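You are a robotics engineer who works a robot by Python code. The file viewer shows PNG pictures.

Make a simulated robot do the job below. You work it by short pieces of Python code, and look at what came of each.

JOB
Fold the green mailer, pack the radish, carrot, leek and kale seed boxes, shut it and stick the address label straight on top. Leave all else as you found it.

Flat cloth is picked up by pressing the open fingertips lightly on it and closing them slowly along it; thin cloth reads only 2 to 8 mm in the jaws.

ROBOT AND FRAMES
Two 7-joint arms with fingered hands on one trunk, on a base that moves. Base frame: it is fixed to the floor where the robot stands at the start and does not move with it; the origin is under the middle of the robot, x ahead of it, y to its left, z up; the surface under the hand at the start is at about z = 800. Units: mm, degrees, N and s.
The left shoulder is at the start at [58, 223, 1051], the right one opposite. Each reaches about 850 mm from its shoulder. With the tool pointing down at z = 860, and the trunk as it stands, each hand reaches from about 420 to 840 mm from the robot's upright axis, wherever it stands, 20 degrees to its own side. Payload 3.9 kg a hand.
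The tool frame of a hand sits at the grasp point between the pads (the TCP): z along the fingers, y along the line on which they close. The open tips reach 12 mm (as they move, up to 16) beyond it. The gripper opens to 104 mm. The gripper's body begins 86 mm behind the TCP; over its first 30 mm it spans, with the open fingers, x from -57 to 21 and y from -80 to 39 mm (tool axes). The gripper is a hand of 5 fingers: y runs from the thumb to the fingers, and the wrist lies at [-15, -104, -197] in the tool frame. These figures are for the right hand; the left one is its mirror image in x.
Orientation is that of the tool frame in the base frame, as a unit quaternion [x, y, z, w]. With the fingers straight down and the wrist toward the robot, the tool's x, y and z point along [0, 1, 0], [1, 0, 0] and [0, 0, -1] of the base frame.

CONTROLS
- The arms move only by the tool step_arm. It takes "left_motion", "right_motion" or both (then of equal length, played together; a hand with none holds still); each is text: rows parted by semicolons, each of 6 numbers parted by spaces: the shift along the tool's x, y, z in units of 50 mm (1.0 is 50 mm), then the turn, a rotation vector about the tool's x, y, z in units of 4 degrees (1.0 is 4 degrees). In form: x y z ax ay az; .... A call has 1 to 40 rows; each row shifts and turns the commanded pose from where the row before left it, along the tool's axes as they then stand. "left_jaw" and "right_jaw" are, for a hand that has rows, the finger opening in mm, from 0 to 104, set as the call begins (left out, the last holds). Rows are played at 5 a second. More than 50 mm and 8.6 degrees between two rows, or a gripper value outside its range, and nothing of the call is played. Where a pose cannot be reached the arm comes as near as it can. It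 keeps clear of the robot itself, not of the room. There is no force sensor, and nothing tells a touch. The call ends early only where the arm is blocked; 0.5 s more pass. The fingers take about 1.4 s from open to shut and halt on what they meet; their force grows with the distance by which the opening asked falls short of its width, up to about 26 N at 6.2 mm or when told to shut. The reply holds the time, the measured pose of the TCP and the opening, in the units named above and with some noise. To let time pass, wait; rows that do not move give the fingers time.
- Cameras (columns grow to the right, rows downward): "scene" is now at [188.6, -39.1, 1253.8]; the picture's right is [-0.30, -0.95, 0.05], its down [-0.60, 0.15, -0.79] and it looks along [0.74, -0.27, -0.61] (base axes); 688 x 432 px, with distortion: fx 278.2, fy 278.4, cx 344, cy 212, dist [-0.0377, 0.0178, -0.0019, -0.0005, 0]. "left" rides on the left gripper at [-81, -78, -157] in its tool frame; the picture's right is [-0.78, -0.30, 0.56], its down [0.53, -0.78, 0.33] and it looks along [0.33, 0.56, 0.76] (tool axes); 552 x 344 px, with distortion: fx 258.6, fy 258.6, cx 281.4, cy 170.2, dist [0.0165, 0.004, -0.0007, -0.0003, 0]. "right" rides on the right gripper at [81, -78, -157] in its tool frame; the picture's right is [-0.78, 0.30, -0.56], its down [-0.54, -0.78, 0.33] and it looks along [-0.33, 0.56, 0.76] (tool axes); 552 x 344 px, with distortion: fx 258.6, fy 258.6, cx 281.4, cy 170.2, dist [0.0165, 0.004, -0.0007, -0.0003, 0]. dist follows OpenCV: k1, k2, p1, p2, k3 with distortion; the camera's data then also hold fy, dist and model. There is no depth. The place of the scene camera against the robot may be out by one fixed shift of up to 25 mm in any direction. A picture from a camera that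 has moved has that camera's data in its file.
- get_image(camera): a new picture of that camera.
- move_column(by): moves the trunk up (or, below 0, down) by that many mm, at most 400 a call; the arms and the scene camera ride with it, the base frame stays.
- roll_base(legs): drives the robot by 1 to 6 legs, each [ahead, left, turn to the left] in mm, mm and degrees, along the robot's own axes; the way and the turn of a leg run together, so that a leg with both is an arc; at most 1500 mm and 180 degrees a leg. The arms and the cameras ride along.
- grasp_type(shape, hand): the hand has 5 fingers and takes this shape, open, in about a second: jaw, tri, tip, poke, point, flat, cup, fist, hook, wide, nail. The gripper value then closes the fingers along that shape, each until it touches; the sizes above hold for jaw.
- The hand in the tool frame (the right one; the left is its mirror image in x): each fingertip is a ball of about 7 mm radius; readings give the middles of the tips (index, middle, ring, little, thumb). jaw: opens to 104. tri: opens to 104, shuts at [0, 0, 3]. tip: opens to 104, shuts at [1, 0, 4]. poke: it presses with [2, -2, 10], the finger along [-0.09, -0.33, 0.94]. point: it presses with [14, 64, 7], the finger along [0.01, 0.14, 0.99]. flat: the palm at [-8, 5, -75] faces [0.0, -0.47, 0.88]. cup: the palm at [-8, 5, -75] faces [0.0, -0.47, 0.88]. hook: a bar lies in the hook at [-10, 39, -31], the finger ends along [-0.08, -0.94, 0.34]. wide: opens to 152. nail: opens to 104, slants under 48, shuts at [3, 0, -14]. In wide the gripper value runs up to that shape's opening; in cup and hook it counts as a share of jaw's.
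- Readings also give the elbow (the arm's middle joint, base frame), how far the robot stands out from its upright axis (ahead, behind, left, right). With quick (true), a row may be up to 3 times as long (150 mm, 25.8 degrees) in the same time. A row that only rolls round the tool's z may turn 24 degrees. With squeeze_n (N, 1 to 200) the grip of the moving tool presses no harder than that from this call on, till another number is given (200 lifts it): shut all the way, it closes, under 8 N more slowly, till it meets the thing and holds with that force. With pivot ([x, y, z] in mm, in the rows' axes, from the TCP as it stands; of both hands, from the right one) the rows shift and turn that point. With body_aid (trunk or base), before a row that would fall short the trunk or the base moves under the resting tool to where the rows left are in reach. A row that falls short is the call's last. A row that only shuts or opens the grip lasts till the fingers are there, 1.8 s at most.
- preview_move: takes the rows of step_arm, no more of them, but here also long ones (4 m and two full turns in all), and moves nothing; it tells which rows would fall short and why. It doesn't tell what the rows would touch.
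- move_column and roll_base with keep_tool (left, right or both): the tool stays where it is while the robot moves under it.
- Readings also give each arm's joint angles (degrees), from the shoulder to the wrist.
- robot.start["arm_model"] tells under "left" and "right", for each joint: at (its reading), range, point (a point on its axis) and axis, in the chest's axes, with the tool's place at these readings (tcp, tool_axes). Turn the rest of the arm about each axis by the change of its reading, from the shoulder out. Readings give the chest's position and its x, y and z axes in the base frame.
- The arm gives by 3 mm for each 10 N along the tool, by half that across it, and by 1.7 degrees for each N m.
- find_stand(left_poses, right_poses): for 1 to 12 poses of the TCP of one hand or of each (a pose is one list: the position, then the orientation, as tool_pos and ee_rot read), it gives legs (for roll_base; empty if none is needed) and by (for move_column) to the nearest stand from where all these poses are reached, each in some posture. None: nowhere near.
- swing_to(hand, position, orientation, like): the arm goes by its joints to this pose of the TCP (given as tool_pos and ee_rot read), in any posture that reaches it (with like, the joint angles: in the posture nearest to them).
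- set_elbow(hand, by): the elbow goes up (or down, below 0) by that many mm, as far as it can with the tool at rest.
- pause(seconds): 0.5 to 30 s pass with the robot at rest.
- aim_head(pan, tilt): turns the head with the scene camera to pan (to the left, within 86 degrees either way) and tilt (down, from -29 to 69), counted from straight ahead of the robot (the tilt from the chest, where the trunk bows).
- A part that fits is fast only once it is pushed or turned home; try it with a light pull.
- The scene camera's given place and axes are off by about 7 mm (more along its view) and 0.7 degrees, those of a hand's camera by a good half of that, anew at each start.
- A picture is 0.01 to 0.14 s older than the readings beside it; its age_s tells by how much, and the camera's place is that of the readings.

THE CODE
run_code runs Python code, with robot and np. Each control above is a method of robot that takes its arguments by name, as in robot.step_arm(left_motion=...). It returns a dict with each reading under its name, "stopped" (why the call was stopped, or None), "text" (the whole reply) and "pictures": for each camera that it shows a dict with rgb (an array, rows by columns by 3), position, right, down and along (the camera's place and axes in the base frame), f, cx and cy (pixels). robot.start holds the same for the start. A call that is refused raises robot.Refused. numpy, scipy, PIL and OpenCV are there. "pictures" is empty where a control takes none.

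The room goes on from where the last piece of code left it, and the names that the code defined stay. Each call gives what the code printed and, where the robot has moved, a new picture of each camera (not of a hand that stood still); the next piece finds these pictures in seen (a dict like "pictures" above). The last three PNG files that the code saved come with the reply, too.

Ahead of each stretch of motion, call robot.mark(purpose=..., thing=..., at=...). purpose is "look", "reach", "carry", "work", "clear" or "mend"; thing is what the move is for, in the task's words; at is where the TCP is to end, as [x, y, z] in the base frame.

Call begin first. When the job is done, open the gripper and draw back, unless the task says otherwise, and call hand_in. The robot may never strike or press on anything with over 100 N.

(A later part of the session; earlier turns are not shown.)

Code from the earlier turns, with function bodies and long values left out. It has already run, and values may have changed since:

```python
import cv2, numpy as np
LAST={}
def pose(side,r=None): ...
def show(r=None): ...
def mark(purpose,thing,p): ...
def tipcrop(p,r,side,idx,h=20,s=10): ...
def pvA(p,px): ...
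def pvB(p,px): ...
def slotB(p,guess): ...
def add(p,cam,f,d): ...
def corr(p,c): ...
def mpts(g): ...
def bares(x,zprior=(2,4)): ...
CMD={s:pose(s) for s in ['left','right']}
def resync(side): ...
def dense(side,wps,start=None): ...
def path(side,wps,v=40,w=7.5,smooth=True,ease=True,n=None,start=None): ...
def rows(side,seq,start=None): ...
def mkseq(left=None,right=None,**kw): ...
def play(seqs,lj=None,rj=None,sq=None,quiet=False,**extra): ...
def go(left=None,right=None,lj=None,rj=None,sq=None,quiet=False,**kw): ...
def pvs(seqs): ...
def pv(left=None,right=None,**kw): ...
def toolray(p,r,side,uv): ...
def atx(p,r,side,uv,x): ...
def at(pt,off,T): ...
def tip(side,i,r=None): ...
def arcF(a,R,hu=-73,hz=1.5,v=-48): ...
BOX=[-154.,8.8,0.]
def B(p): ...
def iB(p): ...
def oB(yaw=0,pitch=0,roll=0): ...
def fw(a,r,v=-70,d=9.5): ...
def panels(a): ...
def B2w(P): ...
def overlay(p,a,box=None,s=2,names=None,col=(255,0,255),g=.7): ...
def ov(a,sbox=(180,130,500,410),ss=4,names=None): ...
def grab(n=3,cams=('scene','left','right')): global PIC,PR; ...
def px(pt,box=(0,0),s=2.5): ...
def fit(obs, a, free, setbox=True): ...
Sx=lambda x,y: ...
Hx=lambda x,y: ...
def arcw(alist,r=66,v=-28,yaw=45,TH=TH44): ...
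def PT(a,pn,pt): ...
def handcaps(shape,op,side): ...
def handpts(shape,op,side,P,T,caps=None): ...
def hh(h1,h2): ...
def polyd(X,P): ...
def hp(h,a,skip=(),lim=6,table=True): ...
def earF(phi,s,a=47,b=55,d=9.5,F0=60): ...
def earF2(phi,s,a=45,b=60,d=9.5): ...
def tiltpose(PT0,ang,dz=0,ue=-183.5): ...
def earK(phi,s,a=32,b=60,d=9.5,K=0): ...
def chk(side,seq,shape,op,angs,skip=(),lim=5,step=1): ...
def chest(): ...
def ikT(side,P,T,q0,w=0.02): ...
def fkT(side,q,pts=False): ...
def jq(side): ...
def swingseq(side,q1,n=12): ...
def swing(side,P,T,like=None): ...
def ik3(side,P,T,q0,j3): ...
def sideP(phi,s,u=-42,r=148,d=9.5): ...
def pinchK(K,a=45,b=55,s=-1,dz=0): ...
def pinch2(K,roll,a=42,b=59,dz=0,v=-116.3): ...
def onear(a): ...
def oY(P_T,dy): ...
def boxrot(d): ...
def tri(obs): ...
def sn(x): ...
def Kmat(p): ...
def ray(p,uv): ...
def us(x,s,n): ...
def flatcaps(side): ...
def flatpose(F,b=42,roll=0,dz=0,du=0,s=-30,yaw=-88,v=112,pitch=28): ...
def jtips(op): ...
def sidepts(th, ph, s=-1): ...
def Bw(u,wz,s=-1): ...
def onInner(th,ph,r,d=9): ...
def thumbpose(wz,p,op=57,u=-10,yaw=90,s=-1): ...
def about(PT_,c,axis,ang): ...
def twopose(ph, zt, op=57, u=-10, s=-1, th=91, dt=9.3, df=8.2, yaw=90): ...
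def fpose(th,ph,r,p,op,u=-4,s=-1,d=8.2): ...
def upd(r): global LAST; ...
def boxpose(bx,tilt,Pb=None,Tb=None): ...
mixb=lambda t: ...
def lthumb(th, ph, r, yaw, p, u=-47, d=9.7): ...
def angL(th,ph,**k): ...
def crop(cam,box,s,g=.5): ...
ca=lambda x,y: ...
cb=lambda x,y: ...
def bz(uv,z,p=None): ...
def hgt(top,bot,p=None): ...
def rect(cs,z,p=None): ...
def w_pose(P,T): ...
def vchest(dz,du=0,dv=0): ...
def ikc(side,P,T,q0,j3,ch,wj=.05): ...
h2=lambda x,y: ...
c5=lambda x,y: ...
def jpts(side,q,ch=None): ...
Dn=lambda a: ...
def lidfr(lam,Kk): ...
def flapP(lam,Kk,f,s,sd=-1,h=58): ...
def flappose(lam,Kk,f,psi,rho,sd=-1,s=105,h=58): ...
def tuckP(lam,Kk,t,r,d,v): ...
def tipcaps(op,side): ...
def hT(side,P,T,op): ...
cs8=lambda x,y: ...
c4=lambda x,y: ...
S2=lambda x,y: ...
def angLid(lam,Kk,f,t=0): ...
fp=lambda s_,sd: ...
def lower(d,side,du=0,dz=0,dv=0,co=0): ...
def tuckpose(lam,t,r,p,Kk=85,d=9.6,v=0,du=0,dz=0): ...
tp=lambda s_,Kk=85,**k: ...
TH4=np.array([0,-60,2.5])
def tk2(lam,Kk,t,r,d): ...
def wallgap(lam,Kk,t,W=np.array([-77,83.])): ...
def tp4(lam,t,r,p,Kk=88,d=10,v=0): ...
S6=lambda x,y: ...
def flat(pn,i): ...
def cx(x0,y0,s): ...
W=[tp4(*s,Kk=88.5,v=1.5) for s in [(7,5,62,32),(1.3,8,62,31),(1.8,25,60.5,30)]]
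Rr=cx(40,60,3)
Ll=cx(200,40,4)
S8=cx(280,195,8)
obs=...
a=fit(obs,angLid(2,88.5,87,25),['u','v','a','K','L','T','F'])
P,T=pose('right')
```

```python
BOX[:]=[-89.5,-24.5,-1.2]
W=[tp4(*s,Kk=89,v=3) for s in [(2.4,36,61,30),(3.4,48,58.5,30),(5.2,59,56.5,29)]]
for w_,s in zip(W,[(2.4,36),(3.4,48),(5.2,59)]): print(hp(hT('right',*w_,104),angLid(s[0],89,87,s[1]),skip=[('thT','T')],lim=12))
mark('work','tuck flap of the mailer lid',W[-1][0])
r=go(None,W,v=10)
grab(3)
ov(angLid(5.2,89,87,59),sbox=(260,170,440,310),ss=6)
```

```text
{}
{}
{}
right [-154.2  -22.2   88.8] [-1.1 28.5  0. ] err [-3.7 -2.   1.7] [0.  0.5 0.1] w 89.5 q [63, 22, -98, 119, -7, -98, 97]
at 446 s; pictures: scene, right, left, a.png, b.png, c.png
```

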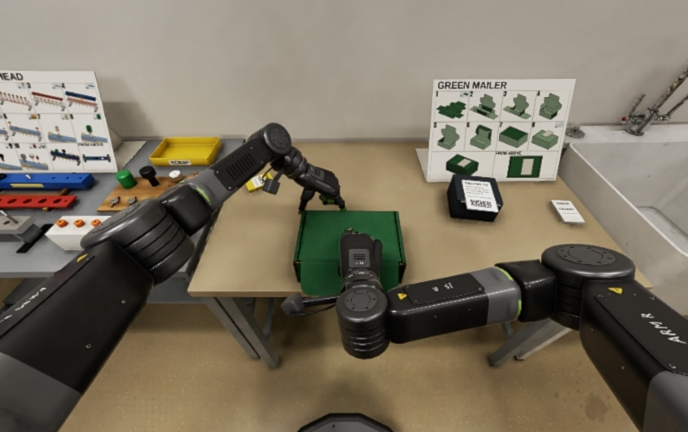

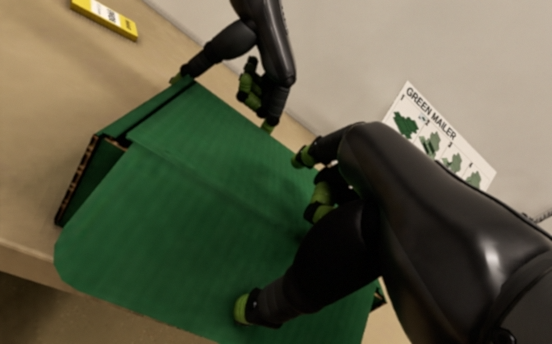

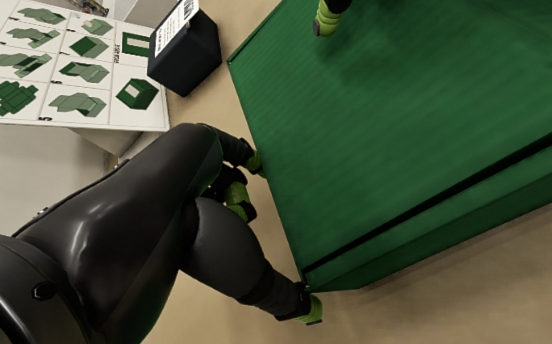

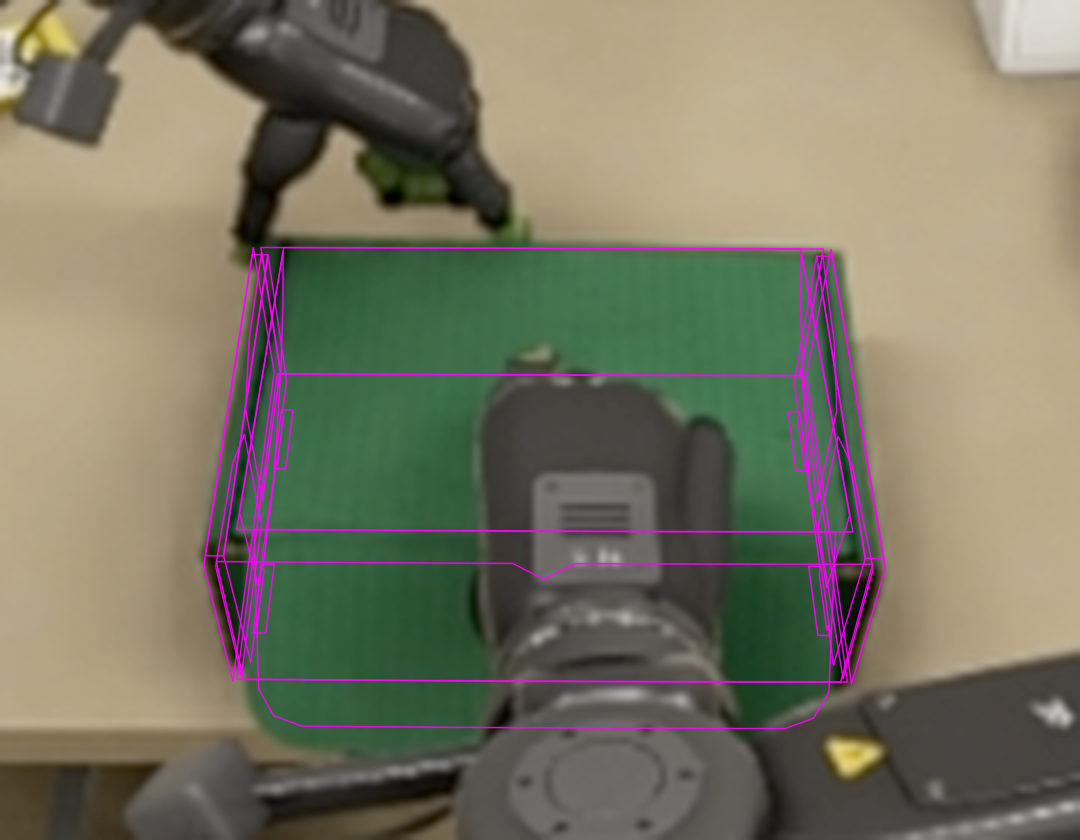

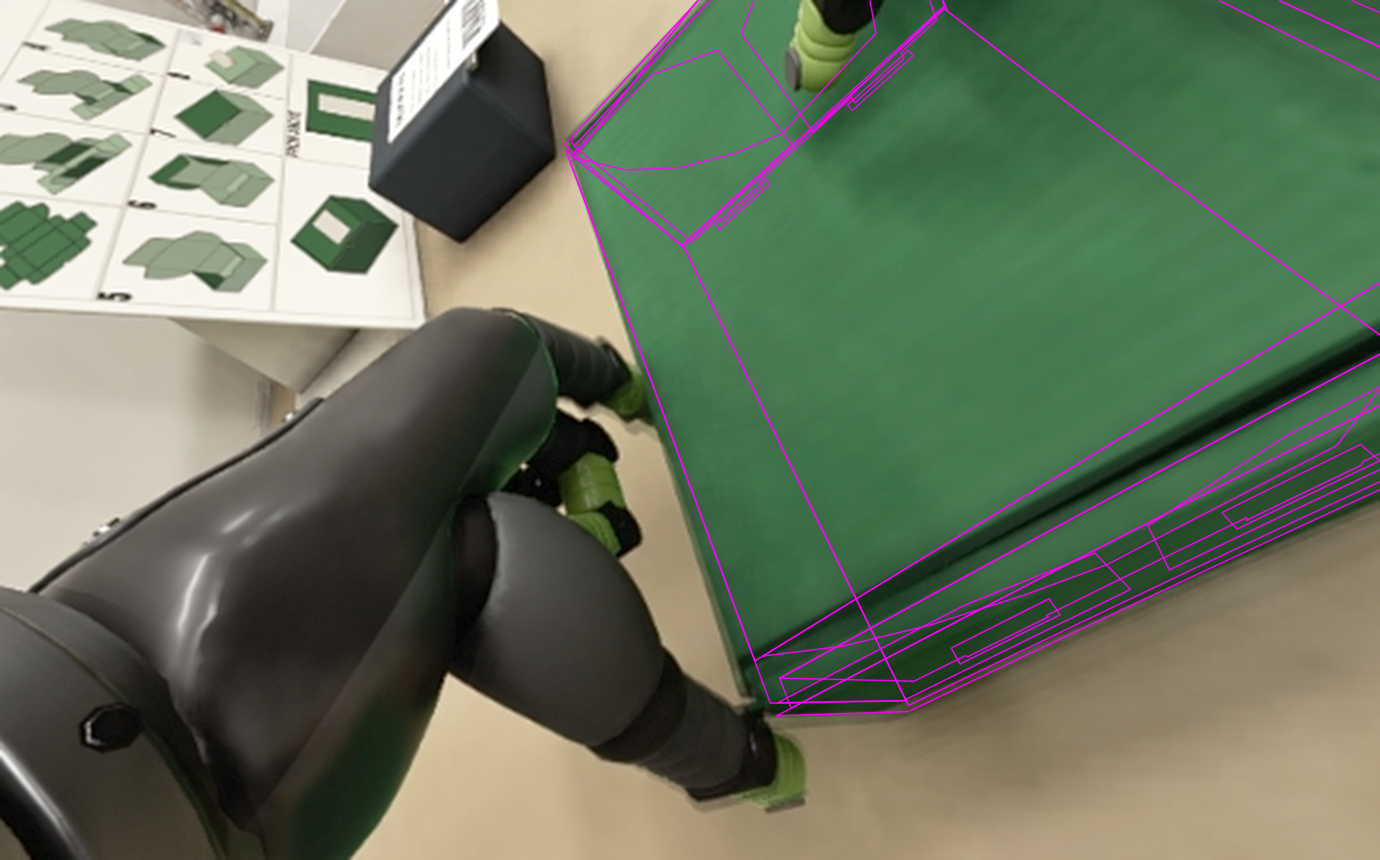

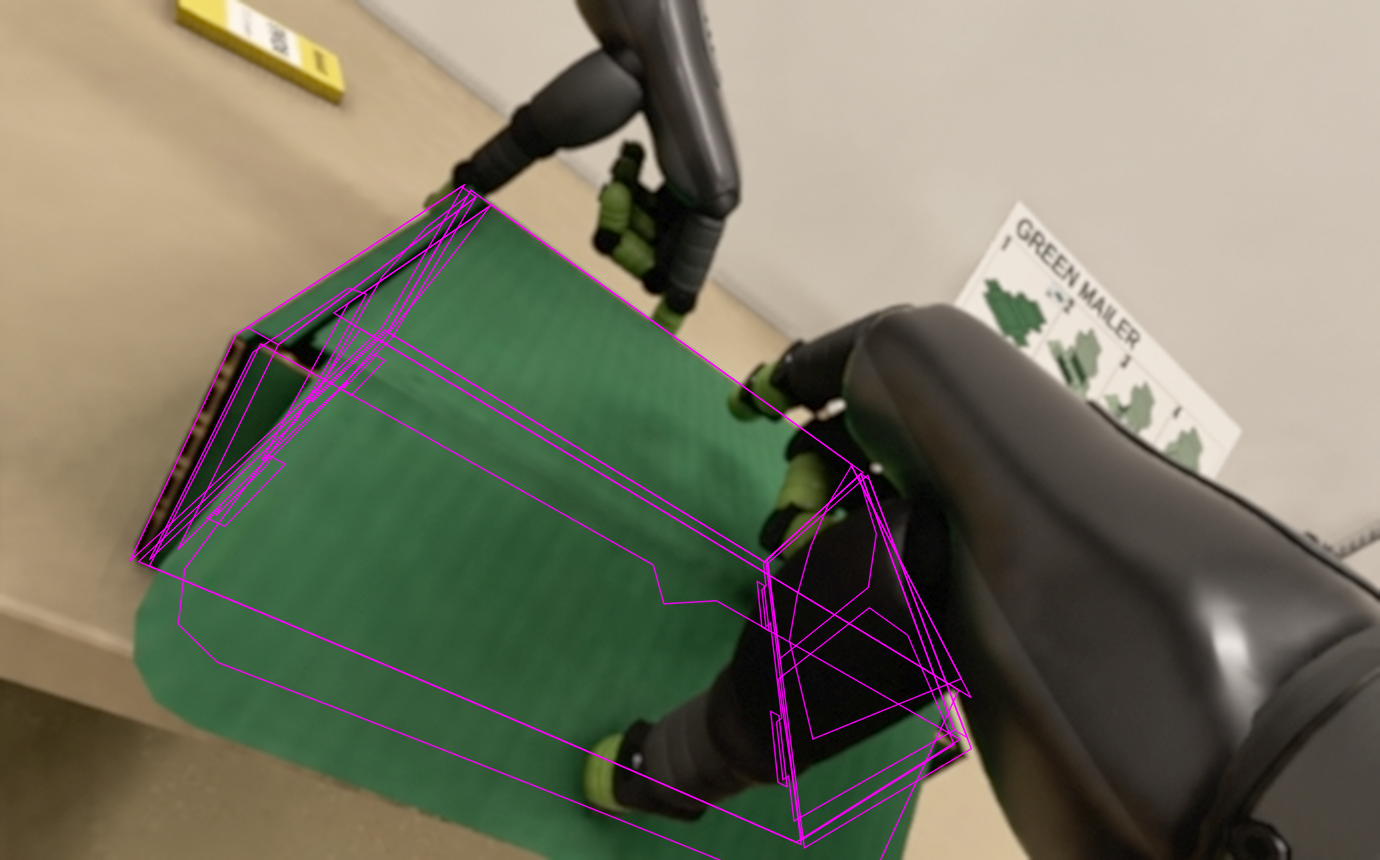

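```python
grab(1);show()
print(pose('left')[0]-CMD['left'][0],pose('right')[0]-CMD['right'][0])
crop('right',(40,60,400,344),3,0.6).save('a.png')
crop('left',(200,0,552,340),3,0.6).save('b.png')
crop('scene',(280,180,425,310),8,0.6).save('c.png')
print(LAST['text'])
```

```text
left [ 2.2 39.9 65.1] [-92.7   0.1   2.9] tip 98.2 q [72, 10, -67, 38, 98, -71, -75] elb [-269.  257.  291.]
right [-154.2  -22.2   88.8] [-1.1 28.5  0. ] tip 89.5 q [63, 22, -98, 119, -7, -98, 97] elb [-309. -333.  239.]
[-0.04405633  1.55090153  1.1       ] [-3.67115487 -1.96308724  1.67476428]
clock: 441.4
left_tool_pos: [639.8, -43.3, 865.1]
left_ee_rot: [0.984, -0.179, 0.025, 0.005]
left_grip_width: 98.2
left_shape: tip
left_fingertips: [[0.1, 61.1, 1.4], [8.2, -4.1, -46.5], [24.8, -6.5, -54.9], [35.6, -8.4, -61.9], [0.3, -59.2, 0.8]]
left_joint angles: [72.5, 10.2, -67.3, 38.3, 98.2, -71.4, -75.1]
left_elbow: [448.3, 246.6, 1091.1]
right_tool_pos: [471.8, -54.3, 888.8]
right_ee_rot: [0.789, 0.563, 0.143, 0.2]
right_grip_width: 89.5
right_shape: tip
right_fingertips: [[0.4, 57.0, 2.0], [-8.5, -4.1, -46.1], [-25.5, -6.5, -56.2], [-36.4, -8.0, -61.3], [1.1, -58.7, 1.3]]
right_joint angles: [63.1, 22.3, -98.3, 118.9, -7.2, -98.0, 97.3]
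right_elbow: [228.8, -302.7, 1039.3]
right joints allow a turn about the tool's z of: [60.0, -110.0]
trunk travel left (down, up): [-306.0, 86.0]
robot x, y, heading: [55.6, 100.1, -18.0]
stands out: [658.0, 364.0, 339.0, 391.0]
chest position: [35.6, 105.7, 1190.7]
chest axes: [[0.9496, -0.3121, -0.0298], [0.3122, 0.95, 0.0001], [0.0283, -0.0094, 0.9996]]
head pan, tilt: [-0.1, 44.0]
at 449 s; pictures: a.png, b.png, c.png
```

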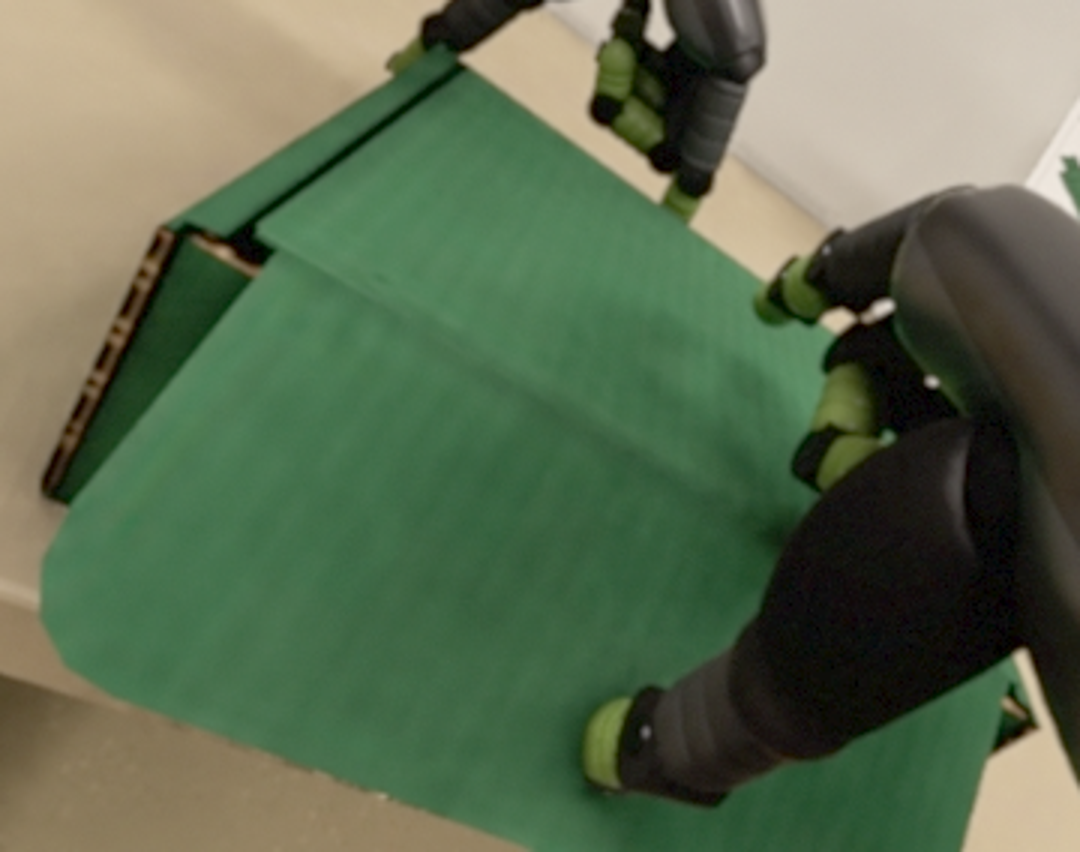

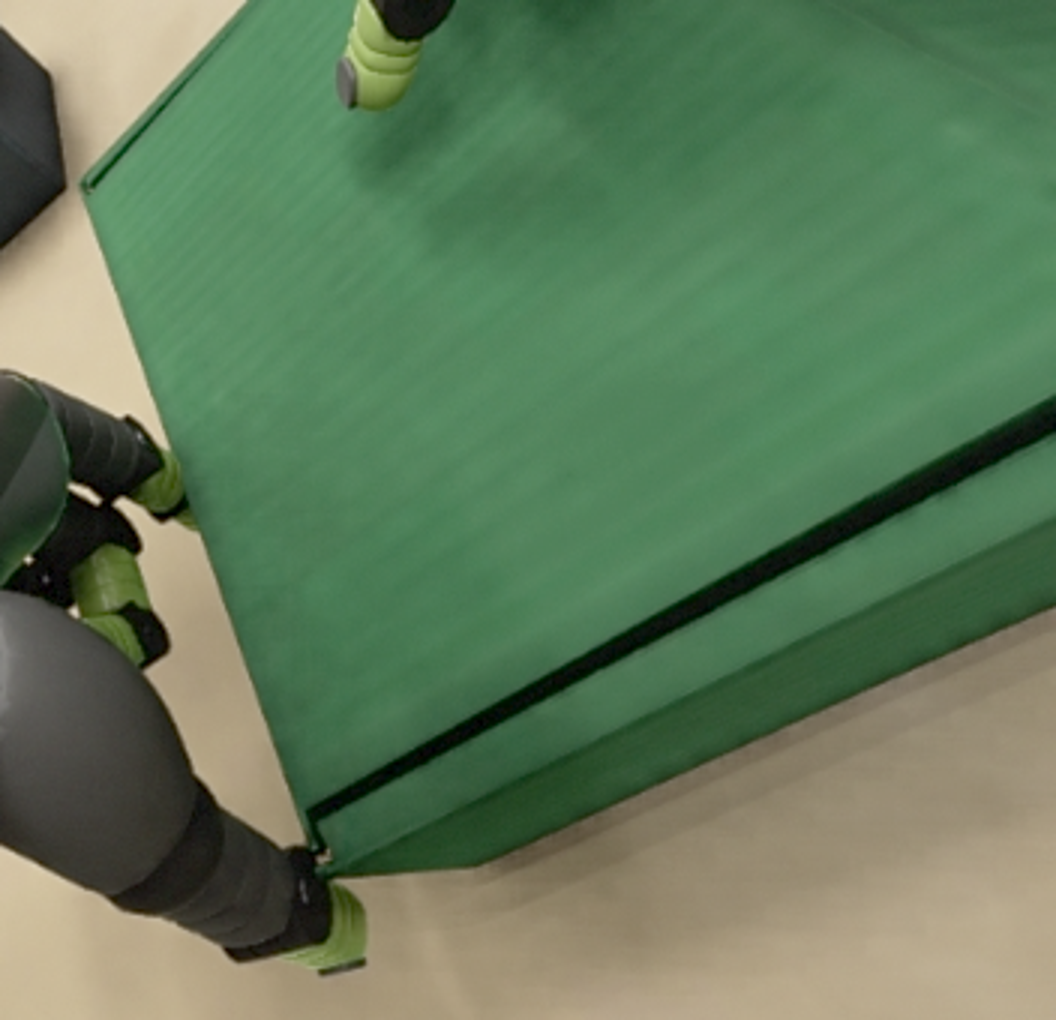

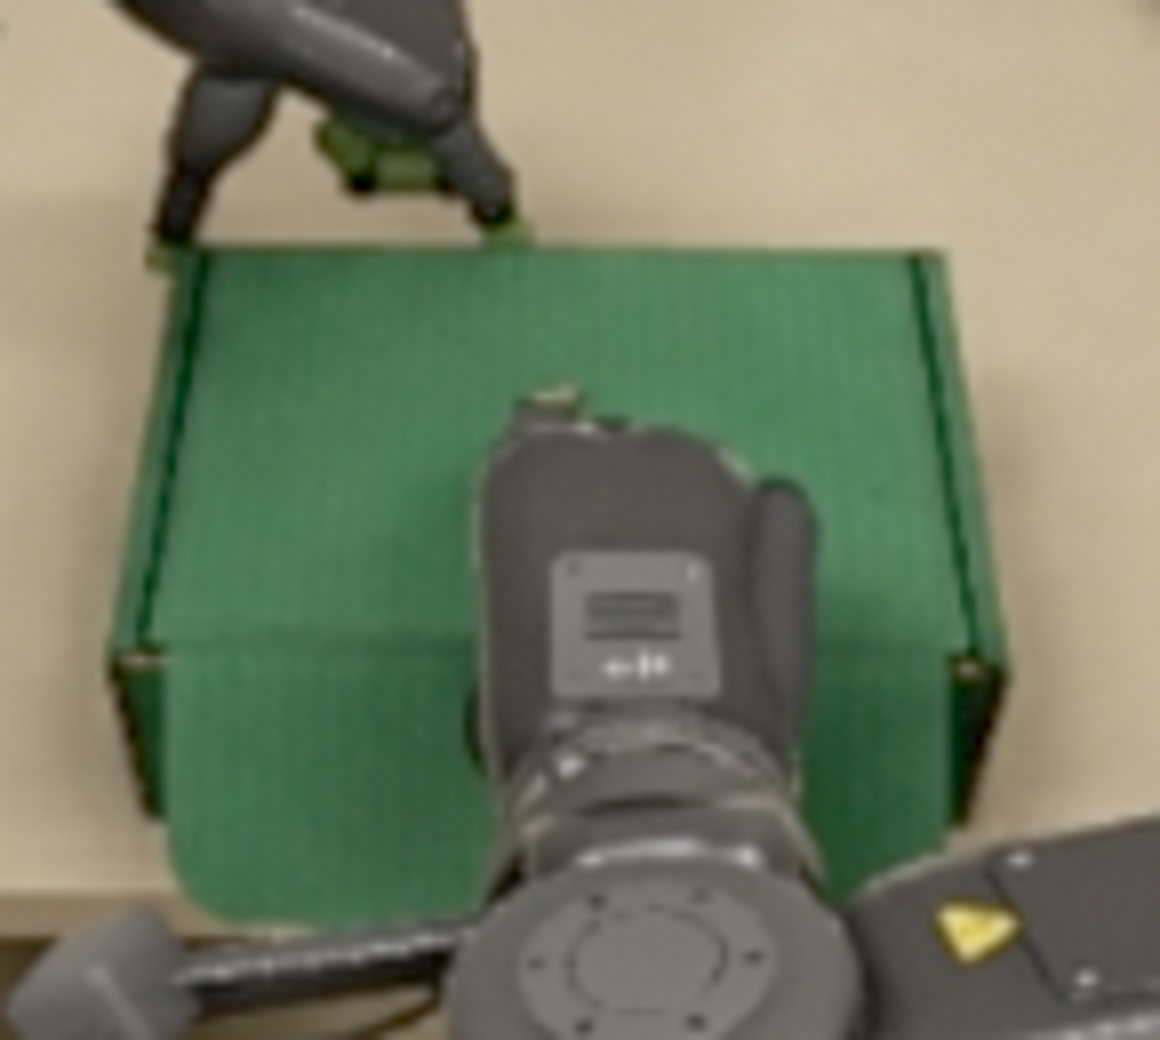

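```python
r=robot.get_image(camera='right');print(r['text'][:1200])
Rr=cx(40,60,3);Ll=cx(200,0,3);S8=cx(280,180,8)
obs=[('right','L',(306.5,107),Rr(258,238)),('right','base',(-76.5,119.5),Rr(47,492)),('right','L',(157,107),Rr(464,68)),('right','F',(-157,115.4),Rr(193,240)),('right','F',(-157,-115.4),Rr(1020,712)),
('left','K',(157,116.5),Ll(315,850)),('left','K',(157,-116.5),Ll(86,195)),('left','base',(76.5,119.5),Ll(478,866)),('scene','L',(306.5,107),S8(155,640)),('scene','L',(306.5,-107),S8(962,648)),('right','T',(378.5,93),Rr(66,662)),('scene','T',(380,80),S8(235,920))]
a=fit(obs,angLid(2,88.5,87,40),['u','v','a','K','L','T','F'])
print(180-a['K']-a['L'])
P,T=pose('right');print(iB(P+T@np.array([1.1,-58.7,1.3])), hp(hT('left',*pose('left'),104),a,lim=8))
print(tk2(180-a['K']-a['L'],a['K'],a['T'],56,10))
ov(a,sbox=(260,170,440,310),ss=6)
```

```text
taken
{'u': -85.0, 'v': -23.9, 'a': -0.5, 'K': 89.3, 'L': 90.3, 'T': 40.1, 'F': 87.4} res [ 1.   1.4  0.9 -2.9  1.  -2.1 -1.4 -0.2  3.6 -2.6  1.3  0.  -5.3 -1.8  3.2 -2.7  1.2  0.7  1.  -1.  -1.4 -4.   3.9  0.6]
0.3816597610255883
[-120.24035121    2.84037662   59.67849309] {('idx', 'K'): -4, ('idxT', 'K'): -3, ('th', 'K'): 2, ('thT', 'K'): 3, ('idx', 'L'): -3, ('idxT', 'L'): -2, ('th', 'eKl'): 2, ('thT', 'eKl'): 4, ('th', 'Sl'): 0, ('thT', 'Sl'): 2, ('th', 'Gl'): 4, ('thT', 'Gl'): 6, ('th', 'Il'): 7}
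[-121.43683217   54.85823361]
at 451 s; pictures: a.png, b.png, c.png
```

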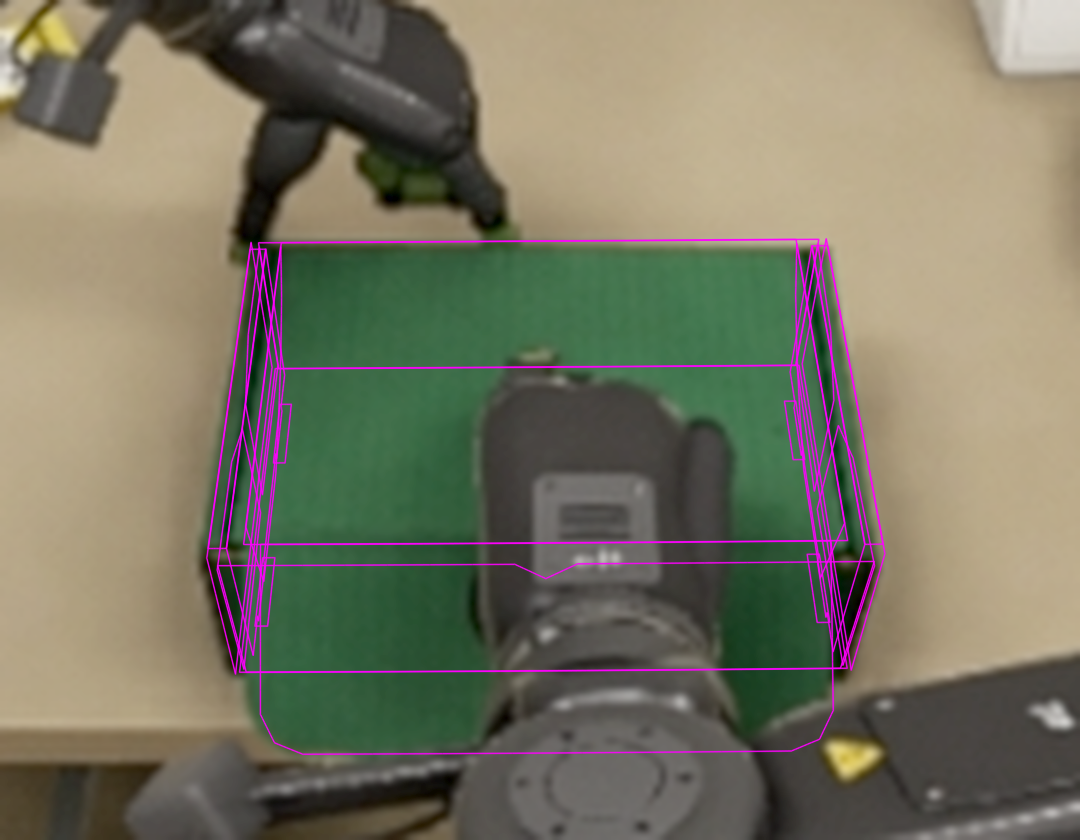

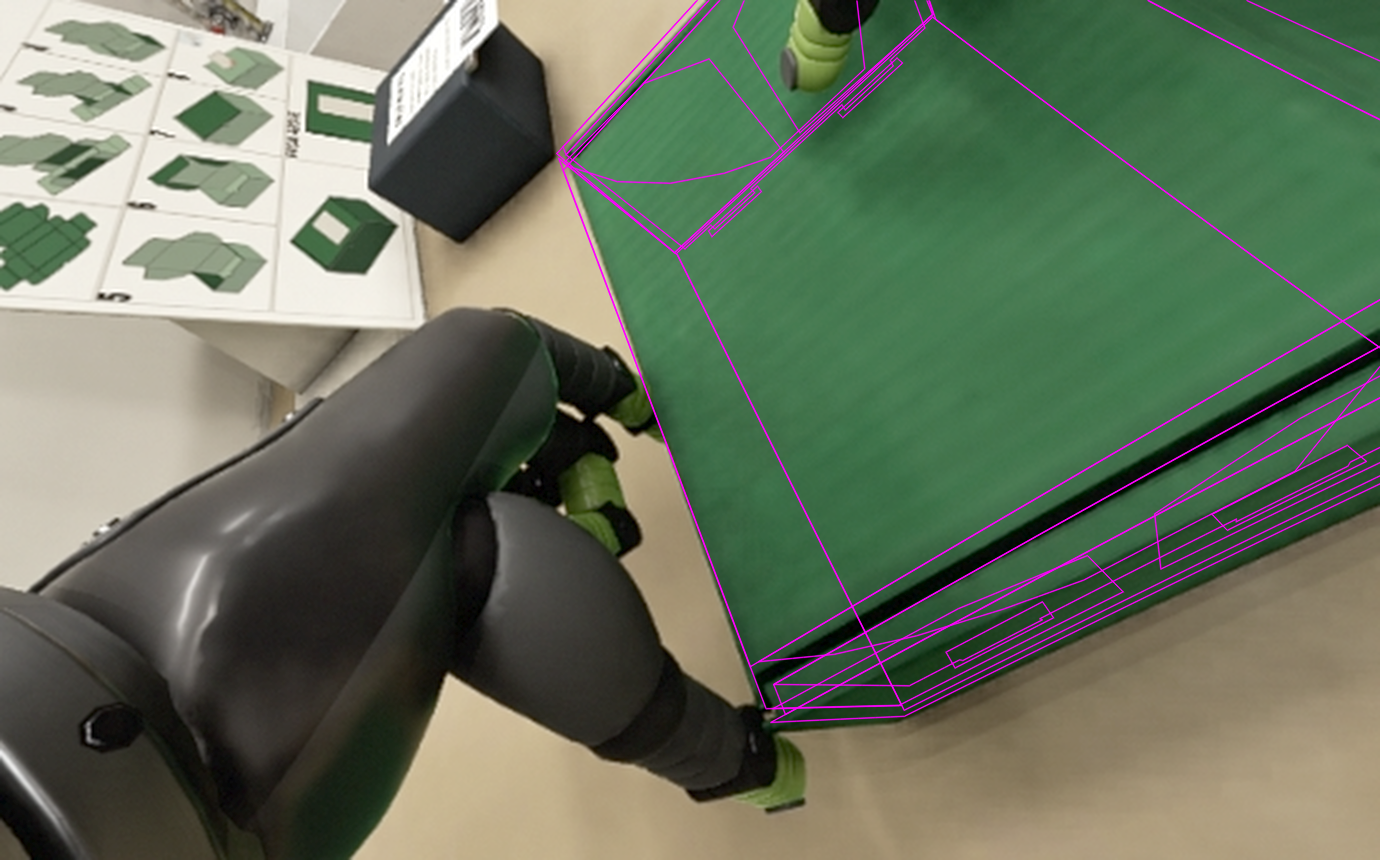

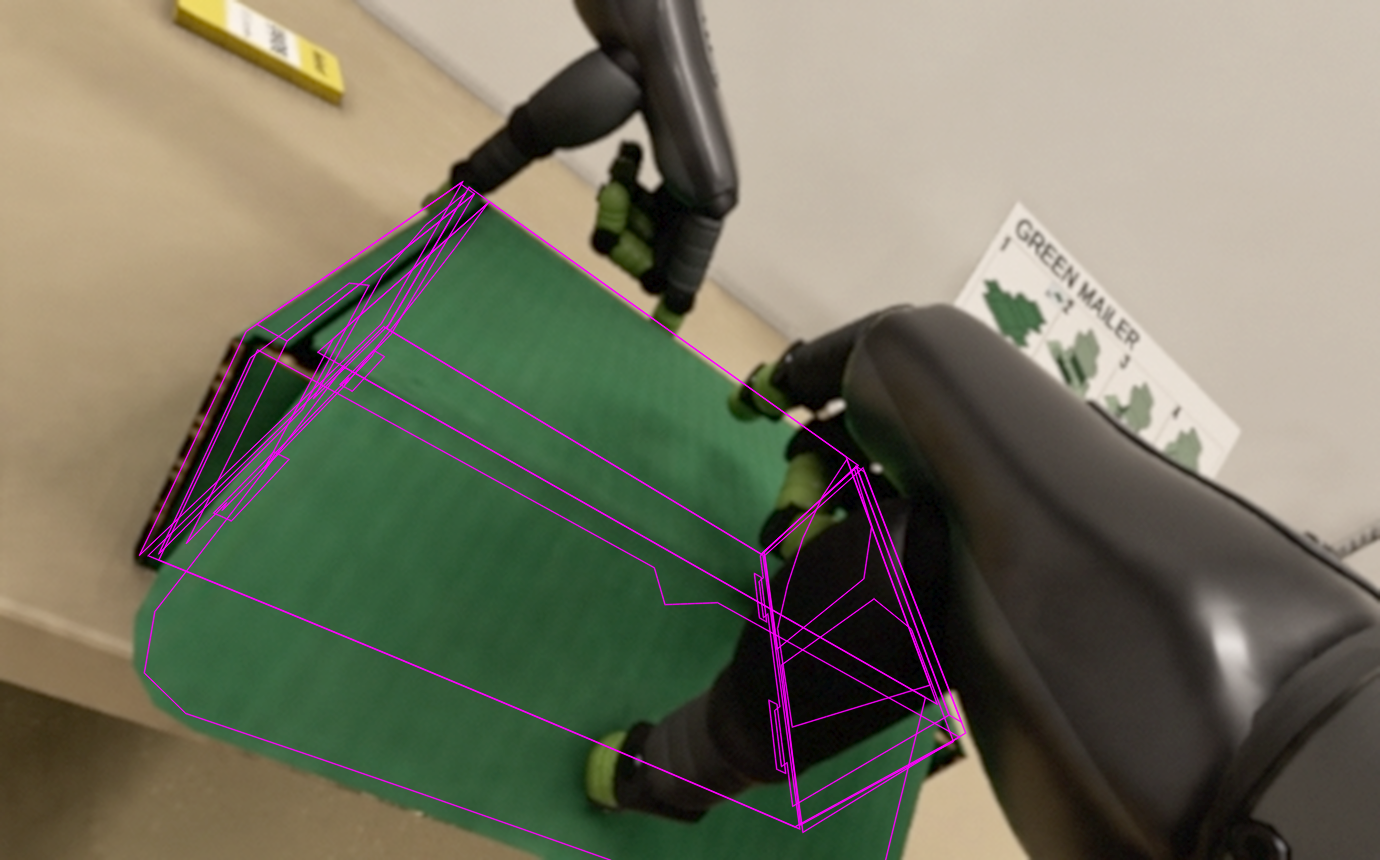

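```python
BOX[:]=[-87,-24,-1.0]
TH5=np.array([1,-59,1.5]);ERR=np.array([-3,-2,1.5])
def tp5(lam,t,r,p,Kk=89.3,d=10,v=3):
    P,T=at(tuckP(lam,Kk,t,r,d,v),TH5,oB(0,p));return P-ERR,T
SS=[(3,50,54.5,25),(4.8,59,53.5,23.5),(8,68,52.5,23.5)]
W=[tp5(*s) for s in SS]
print(CMD['right'][0],[w_[0].round(1) for w_ in W],[tk2(s[0],89.3,s[1],s[2],10).round(1) for s in SS])
for w_,s in zip(W,SS): print(hp(hT('right',w_[0]+ERR,w_[1],104),angLid(s[0],89,87,s[1]),skip=[('thT','T')],lim=12))
mark('work','tuck flap of the mailer lid',W[-1][0])
r=go(None,W,v=7,w=2.5)
print(r['right_fingertips'],r['left_fingertips'],pose('left')[0]-CMD['left'][0])
grab(1)
ov(angLid(8,89.3,87,68),sbox=(260,170,440,310),ss=6)
```

```text
[-150.57722461  -20.21995643   87.12523572] [array([-147.4,  -18.9,   81.6]), array([-141.3,  -19. ,   80.4]), array([-135.9,  -19.1,   85.7])] [array([-116.3,   56.8]), array([-110.9,   57. ]), array([-105.5,   62.3])]
{('idxT', 'L'): 10}
{('idxT', 'L'): 5}
{('idxT', 'L'): 7}
right [-140.3  -20.3   86.3] [-0.9 23.  -0.2] err [-4.3 -1.2  0.6] [-0.1  0.5  0. ] w 89.2 q [65, 22, -95, 116, 1, -94, 95]
[[0.4, 57.0, 2.0], [-8.5, -4.1, -46.1], [-25.5, -6.5, -56.2], [-36.4, -8.0, -61.3], [1.1, -58.7, 1.3]] [[-1.2, 49.0, 4.9], [8.2, -4.1, -46.5], [24.8, -6.5, -54.9], [35.6, -8.4, -61.9], [0.3, -59.2, 0.8]] [-0.61501297  1.36648756  1.        ]
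at 454 s; pictures: scene, right, a.png, b.png, c.png
```

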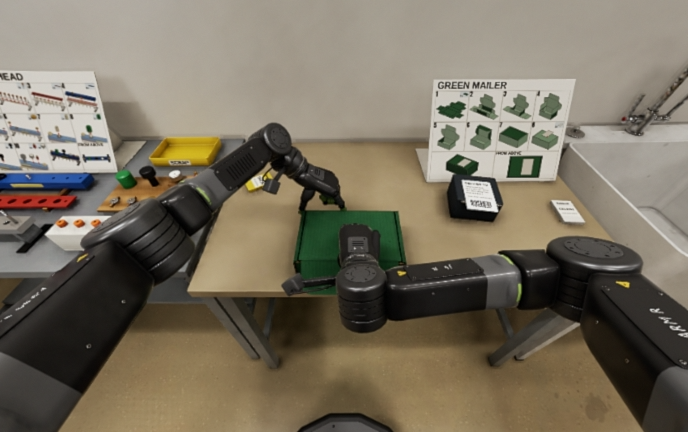

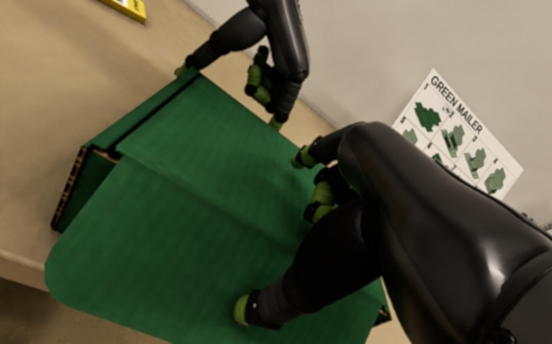

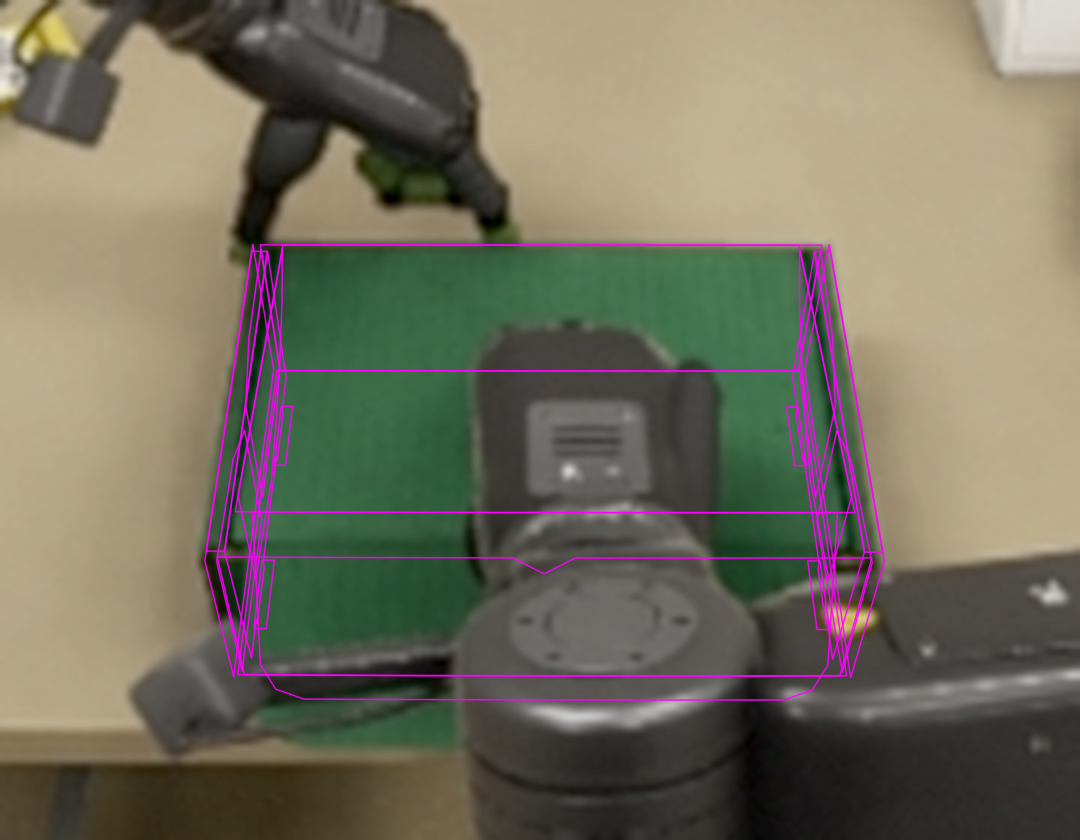

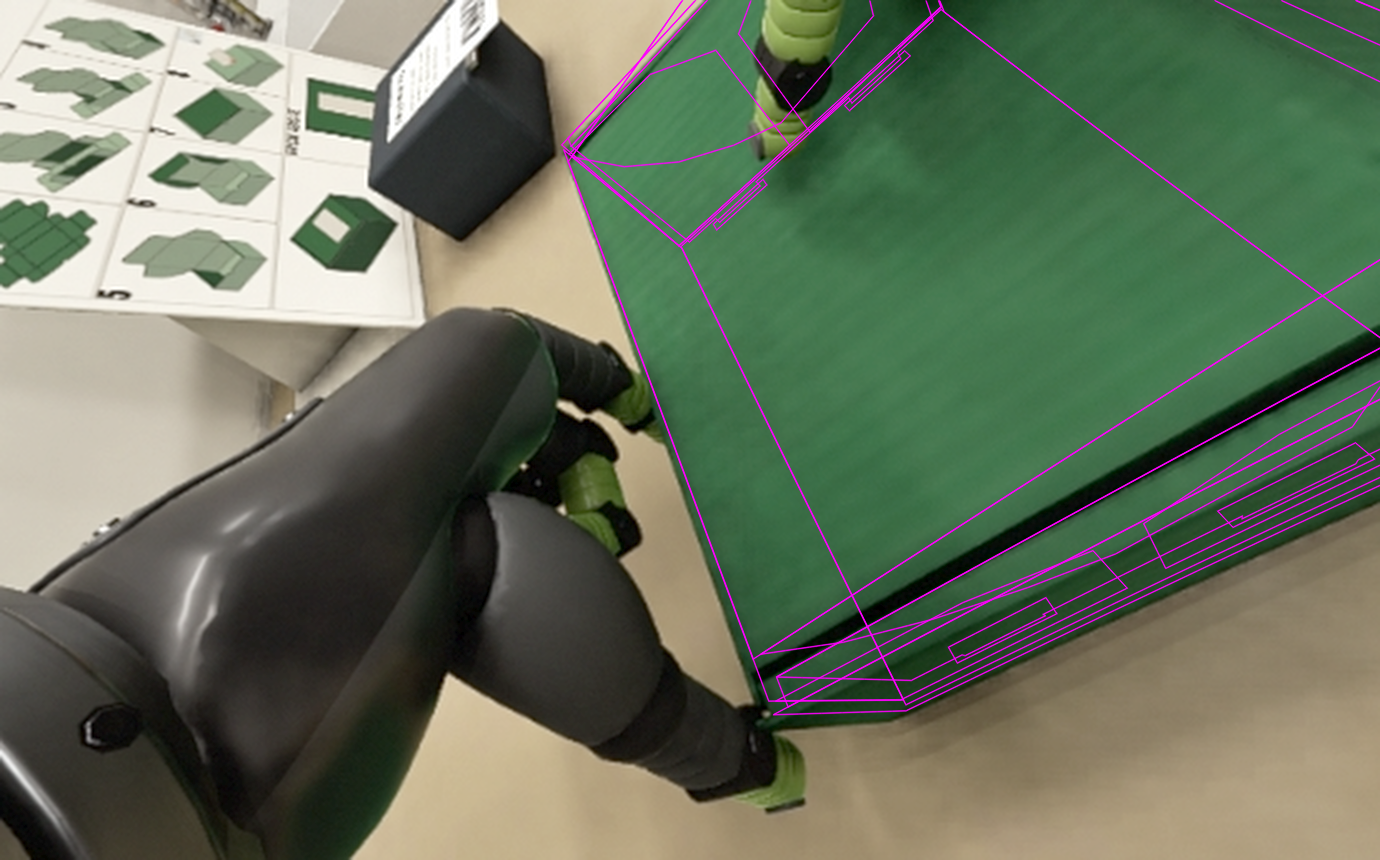

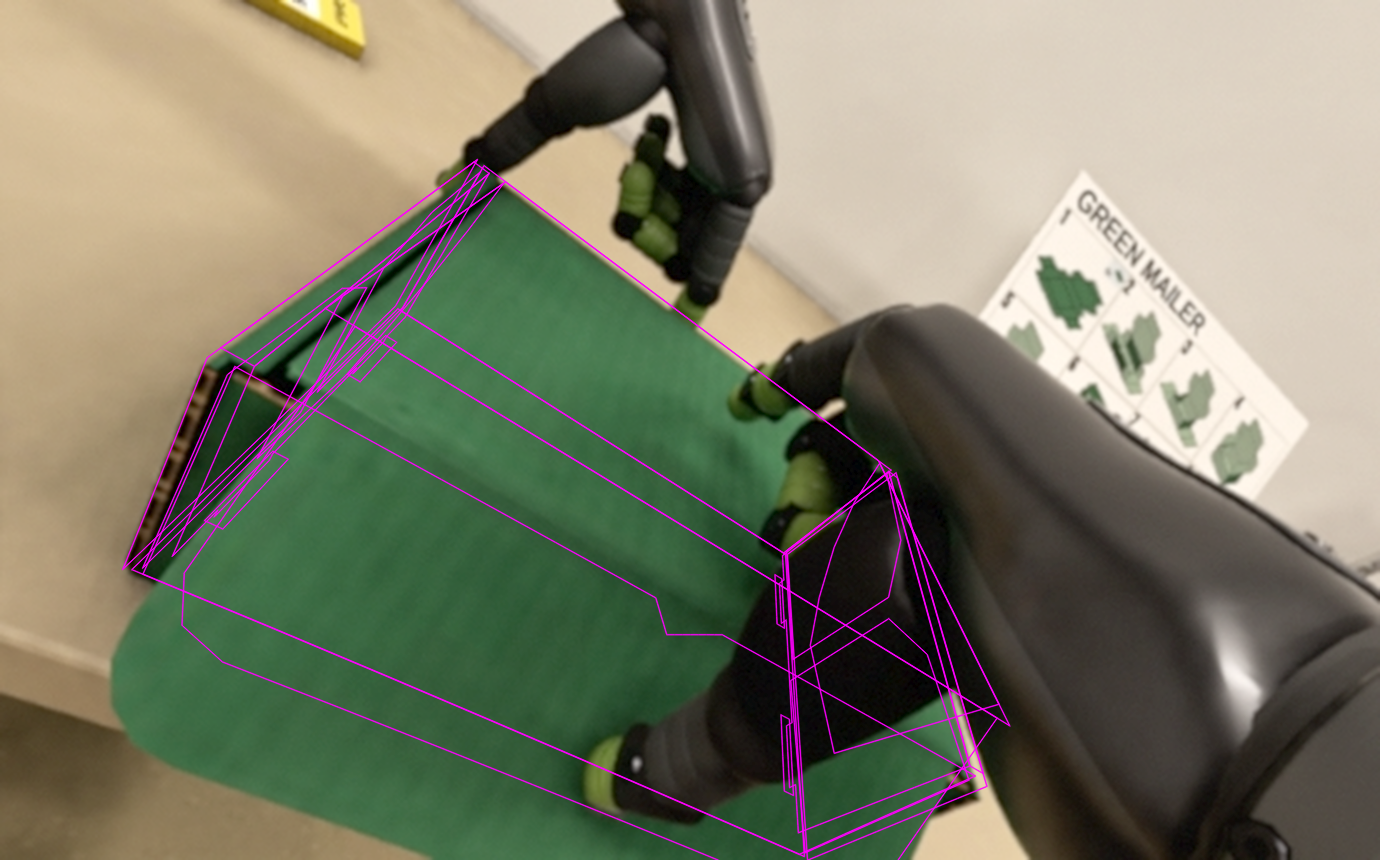

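```python
mark('mend','tuck flap of the mailer lid',pose('right')[0])
r=upd(robot.grasp_type(shape='wide',hand='right'))
print(r['stopped'],r['right_grip_width'],r['right_fingertips'],r['left_grip_width'],r['left_fingertips']);show()
print(pose('right')[0]-CMD['right'][0])
grab(1)
crop('right',(0,0,552,344),2,0.6).save('a.png')
crop('left',(200,0,552,340),3,0.6).save('b.png')
crop('scene',(280,180,425,310),8,0.6).save('c.png')
```

```text
None 150.7 [[6.0, 81.1, -12.8], [-10.9, 77.4, -9.9], [-28.6, 73.1, -10.9], [-45.3, 69.3, -29.1], [1.6, -83.3, -14.8]] 91.4 [[-2.4, 50.6, 4.8], [8.2, -4.1, -46.5], [24.8, -6.5, -54.9], [35.6, -8.4, -61.9], [0.3, -59.2, 0.8]]
left [ 2.2 38.8 65.6] [-92.9   0.2   2.8] tip 91.4 q [72, 10, -67, 39, 98, -72, -75] elb [-269.  259.  289.]
right [-137.7  -21.6   86.2] [-0.9 23.4 -0.3] wide 150.7 q [65, 22, -95, 116, 1, -94, 95] elb [-304. -336.  251.]
[-1.81430182 -2.48483075  0.46417767]
at 458 s; pictures: scene, right, left, a.png, b.png, c.png
```

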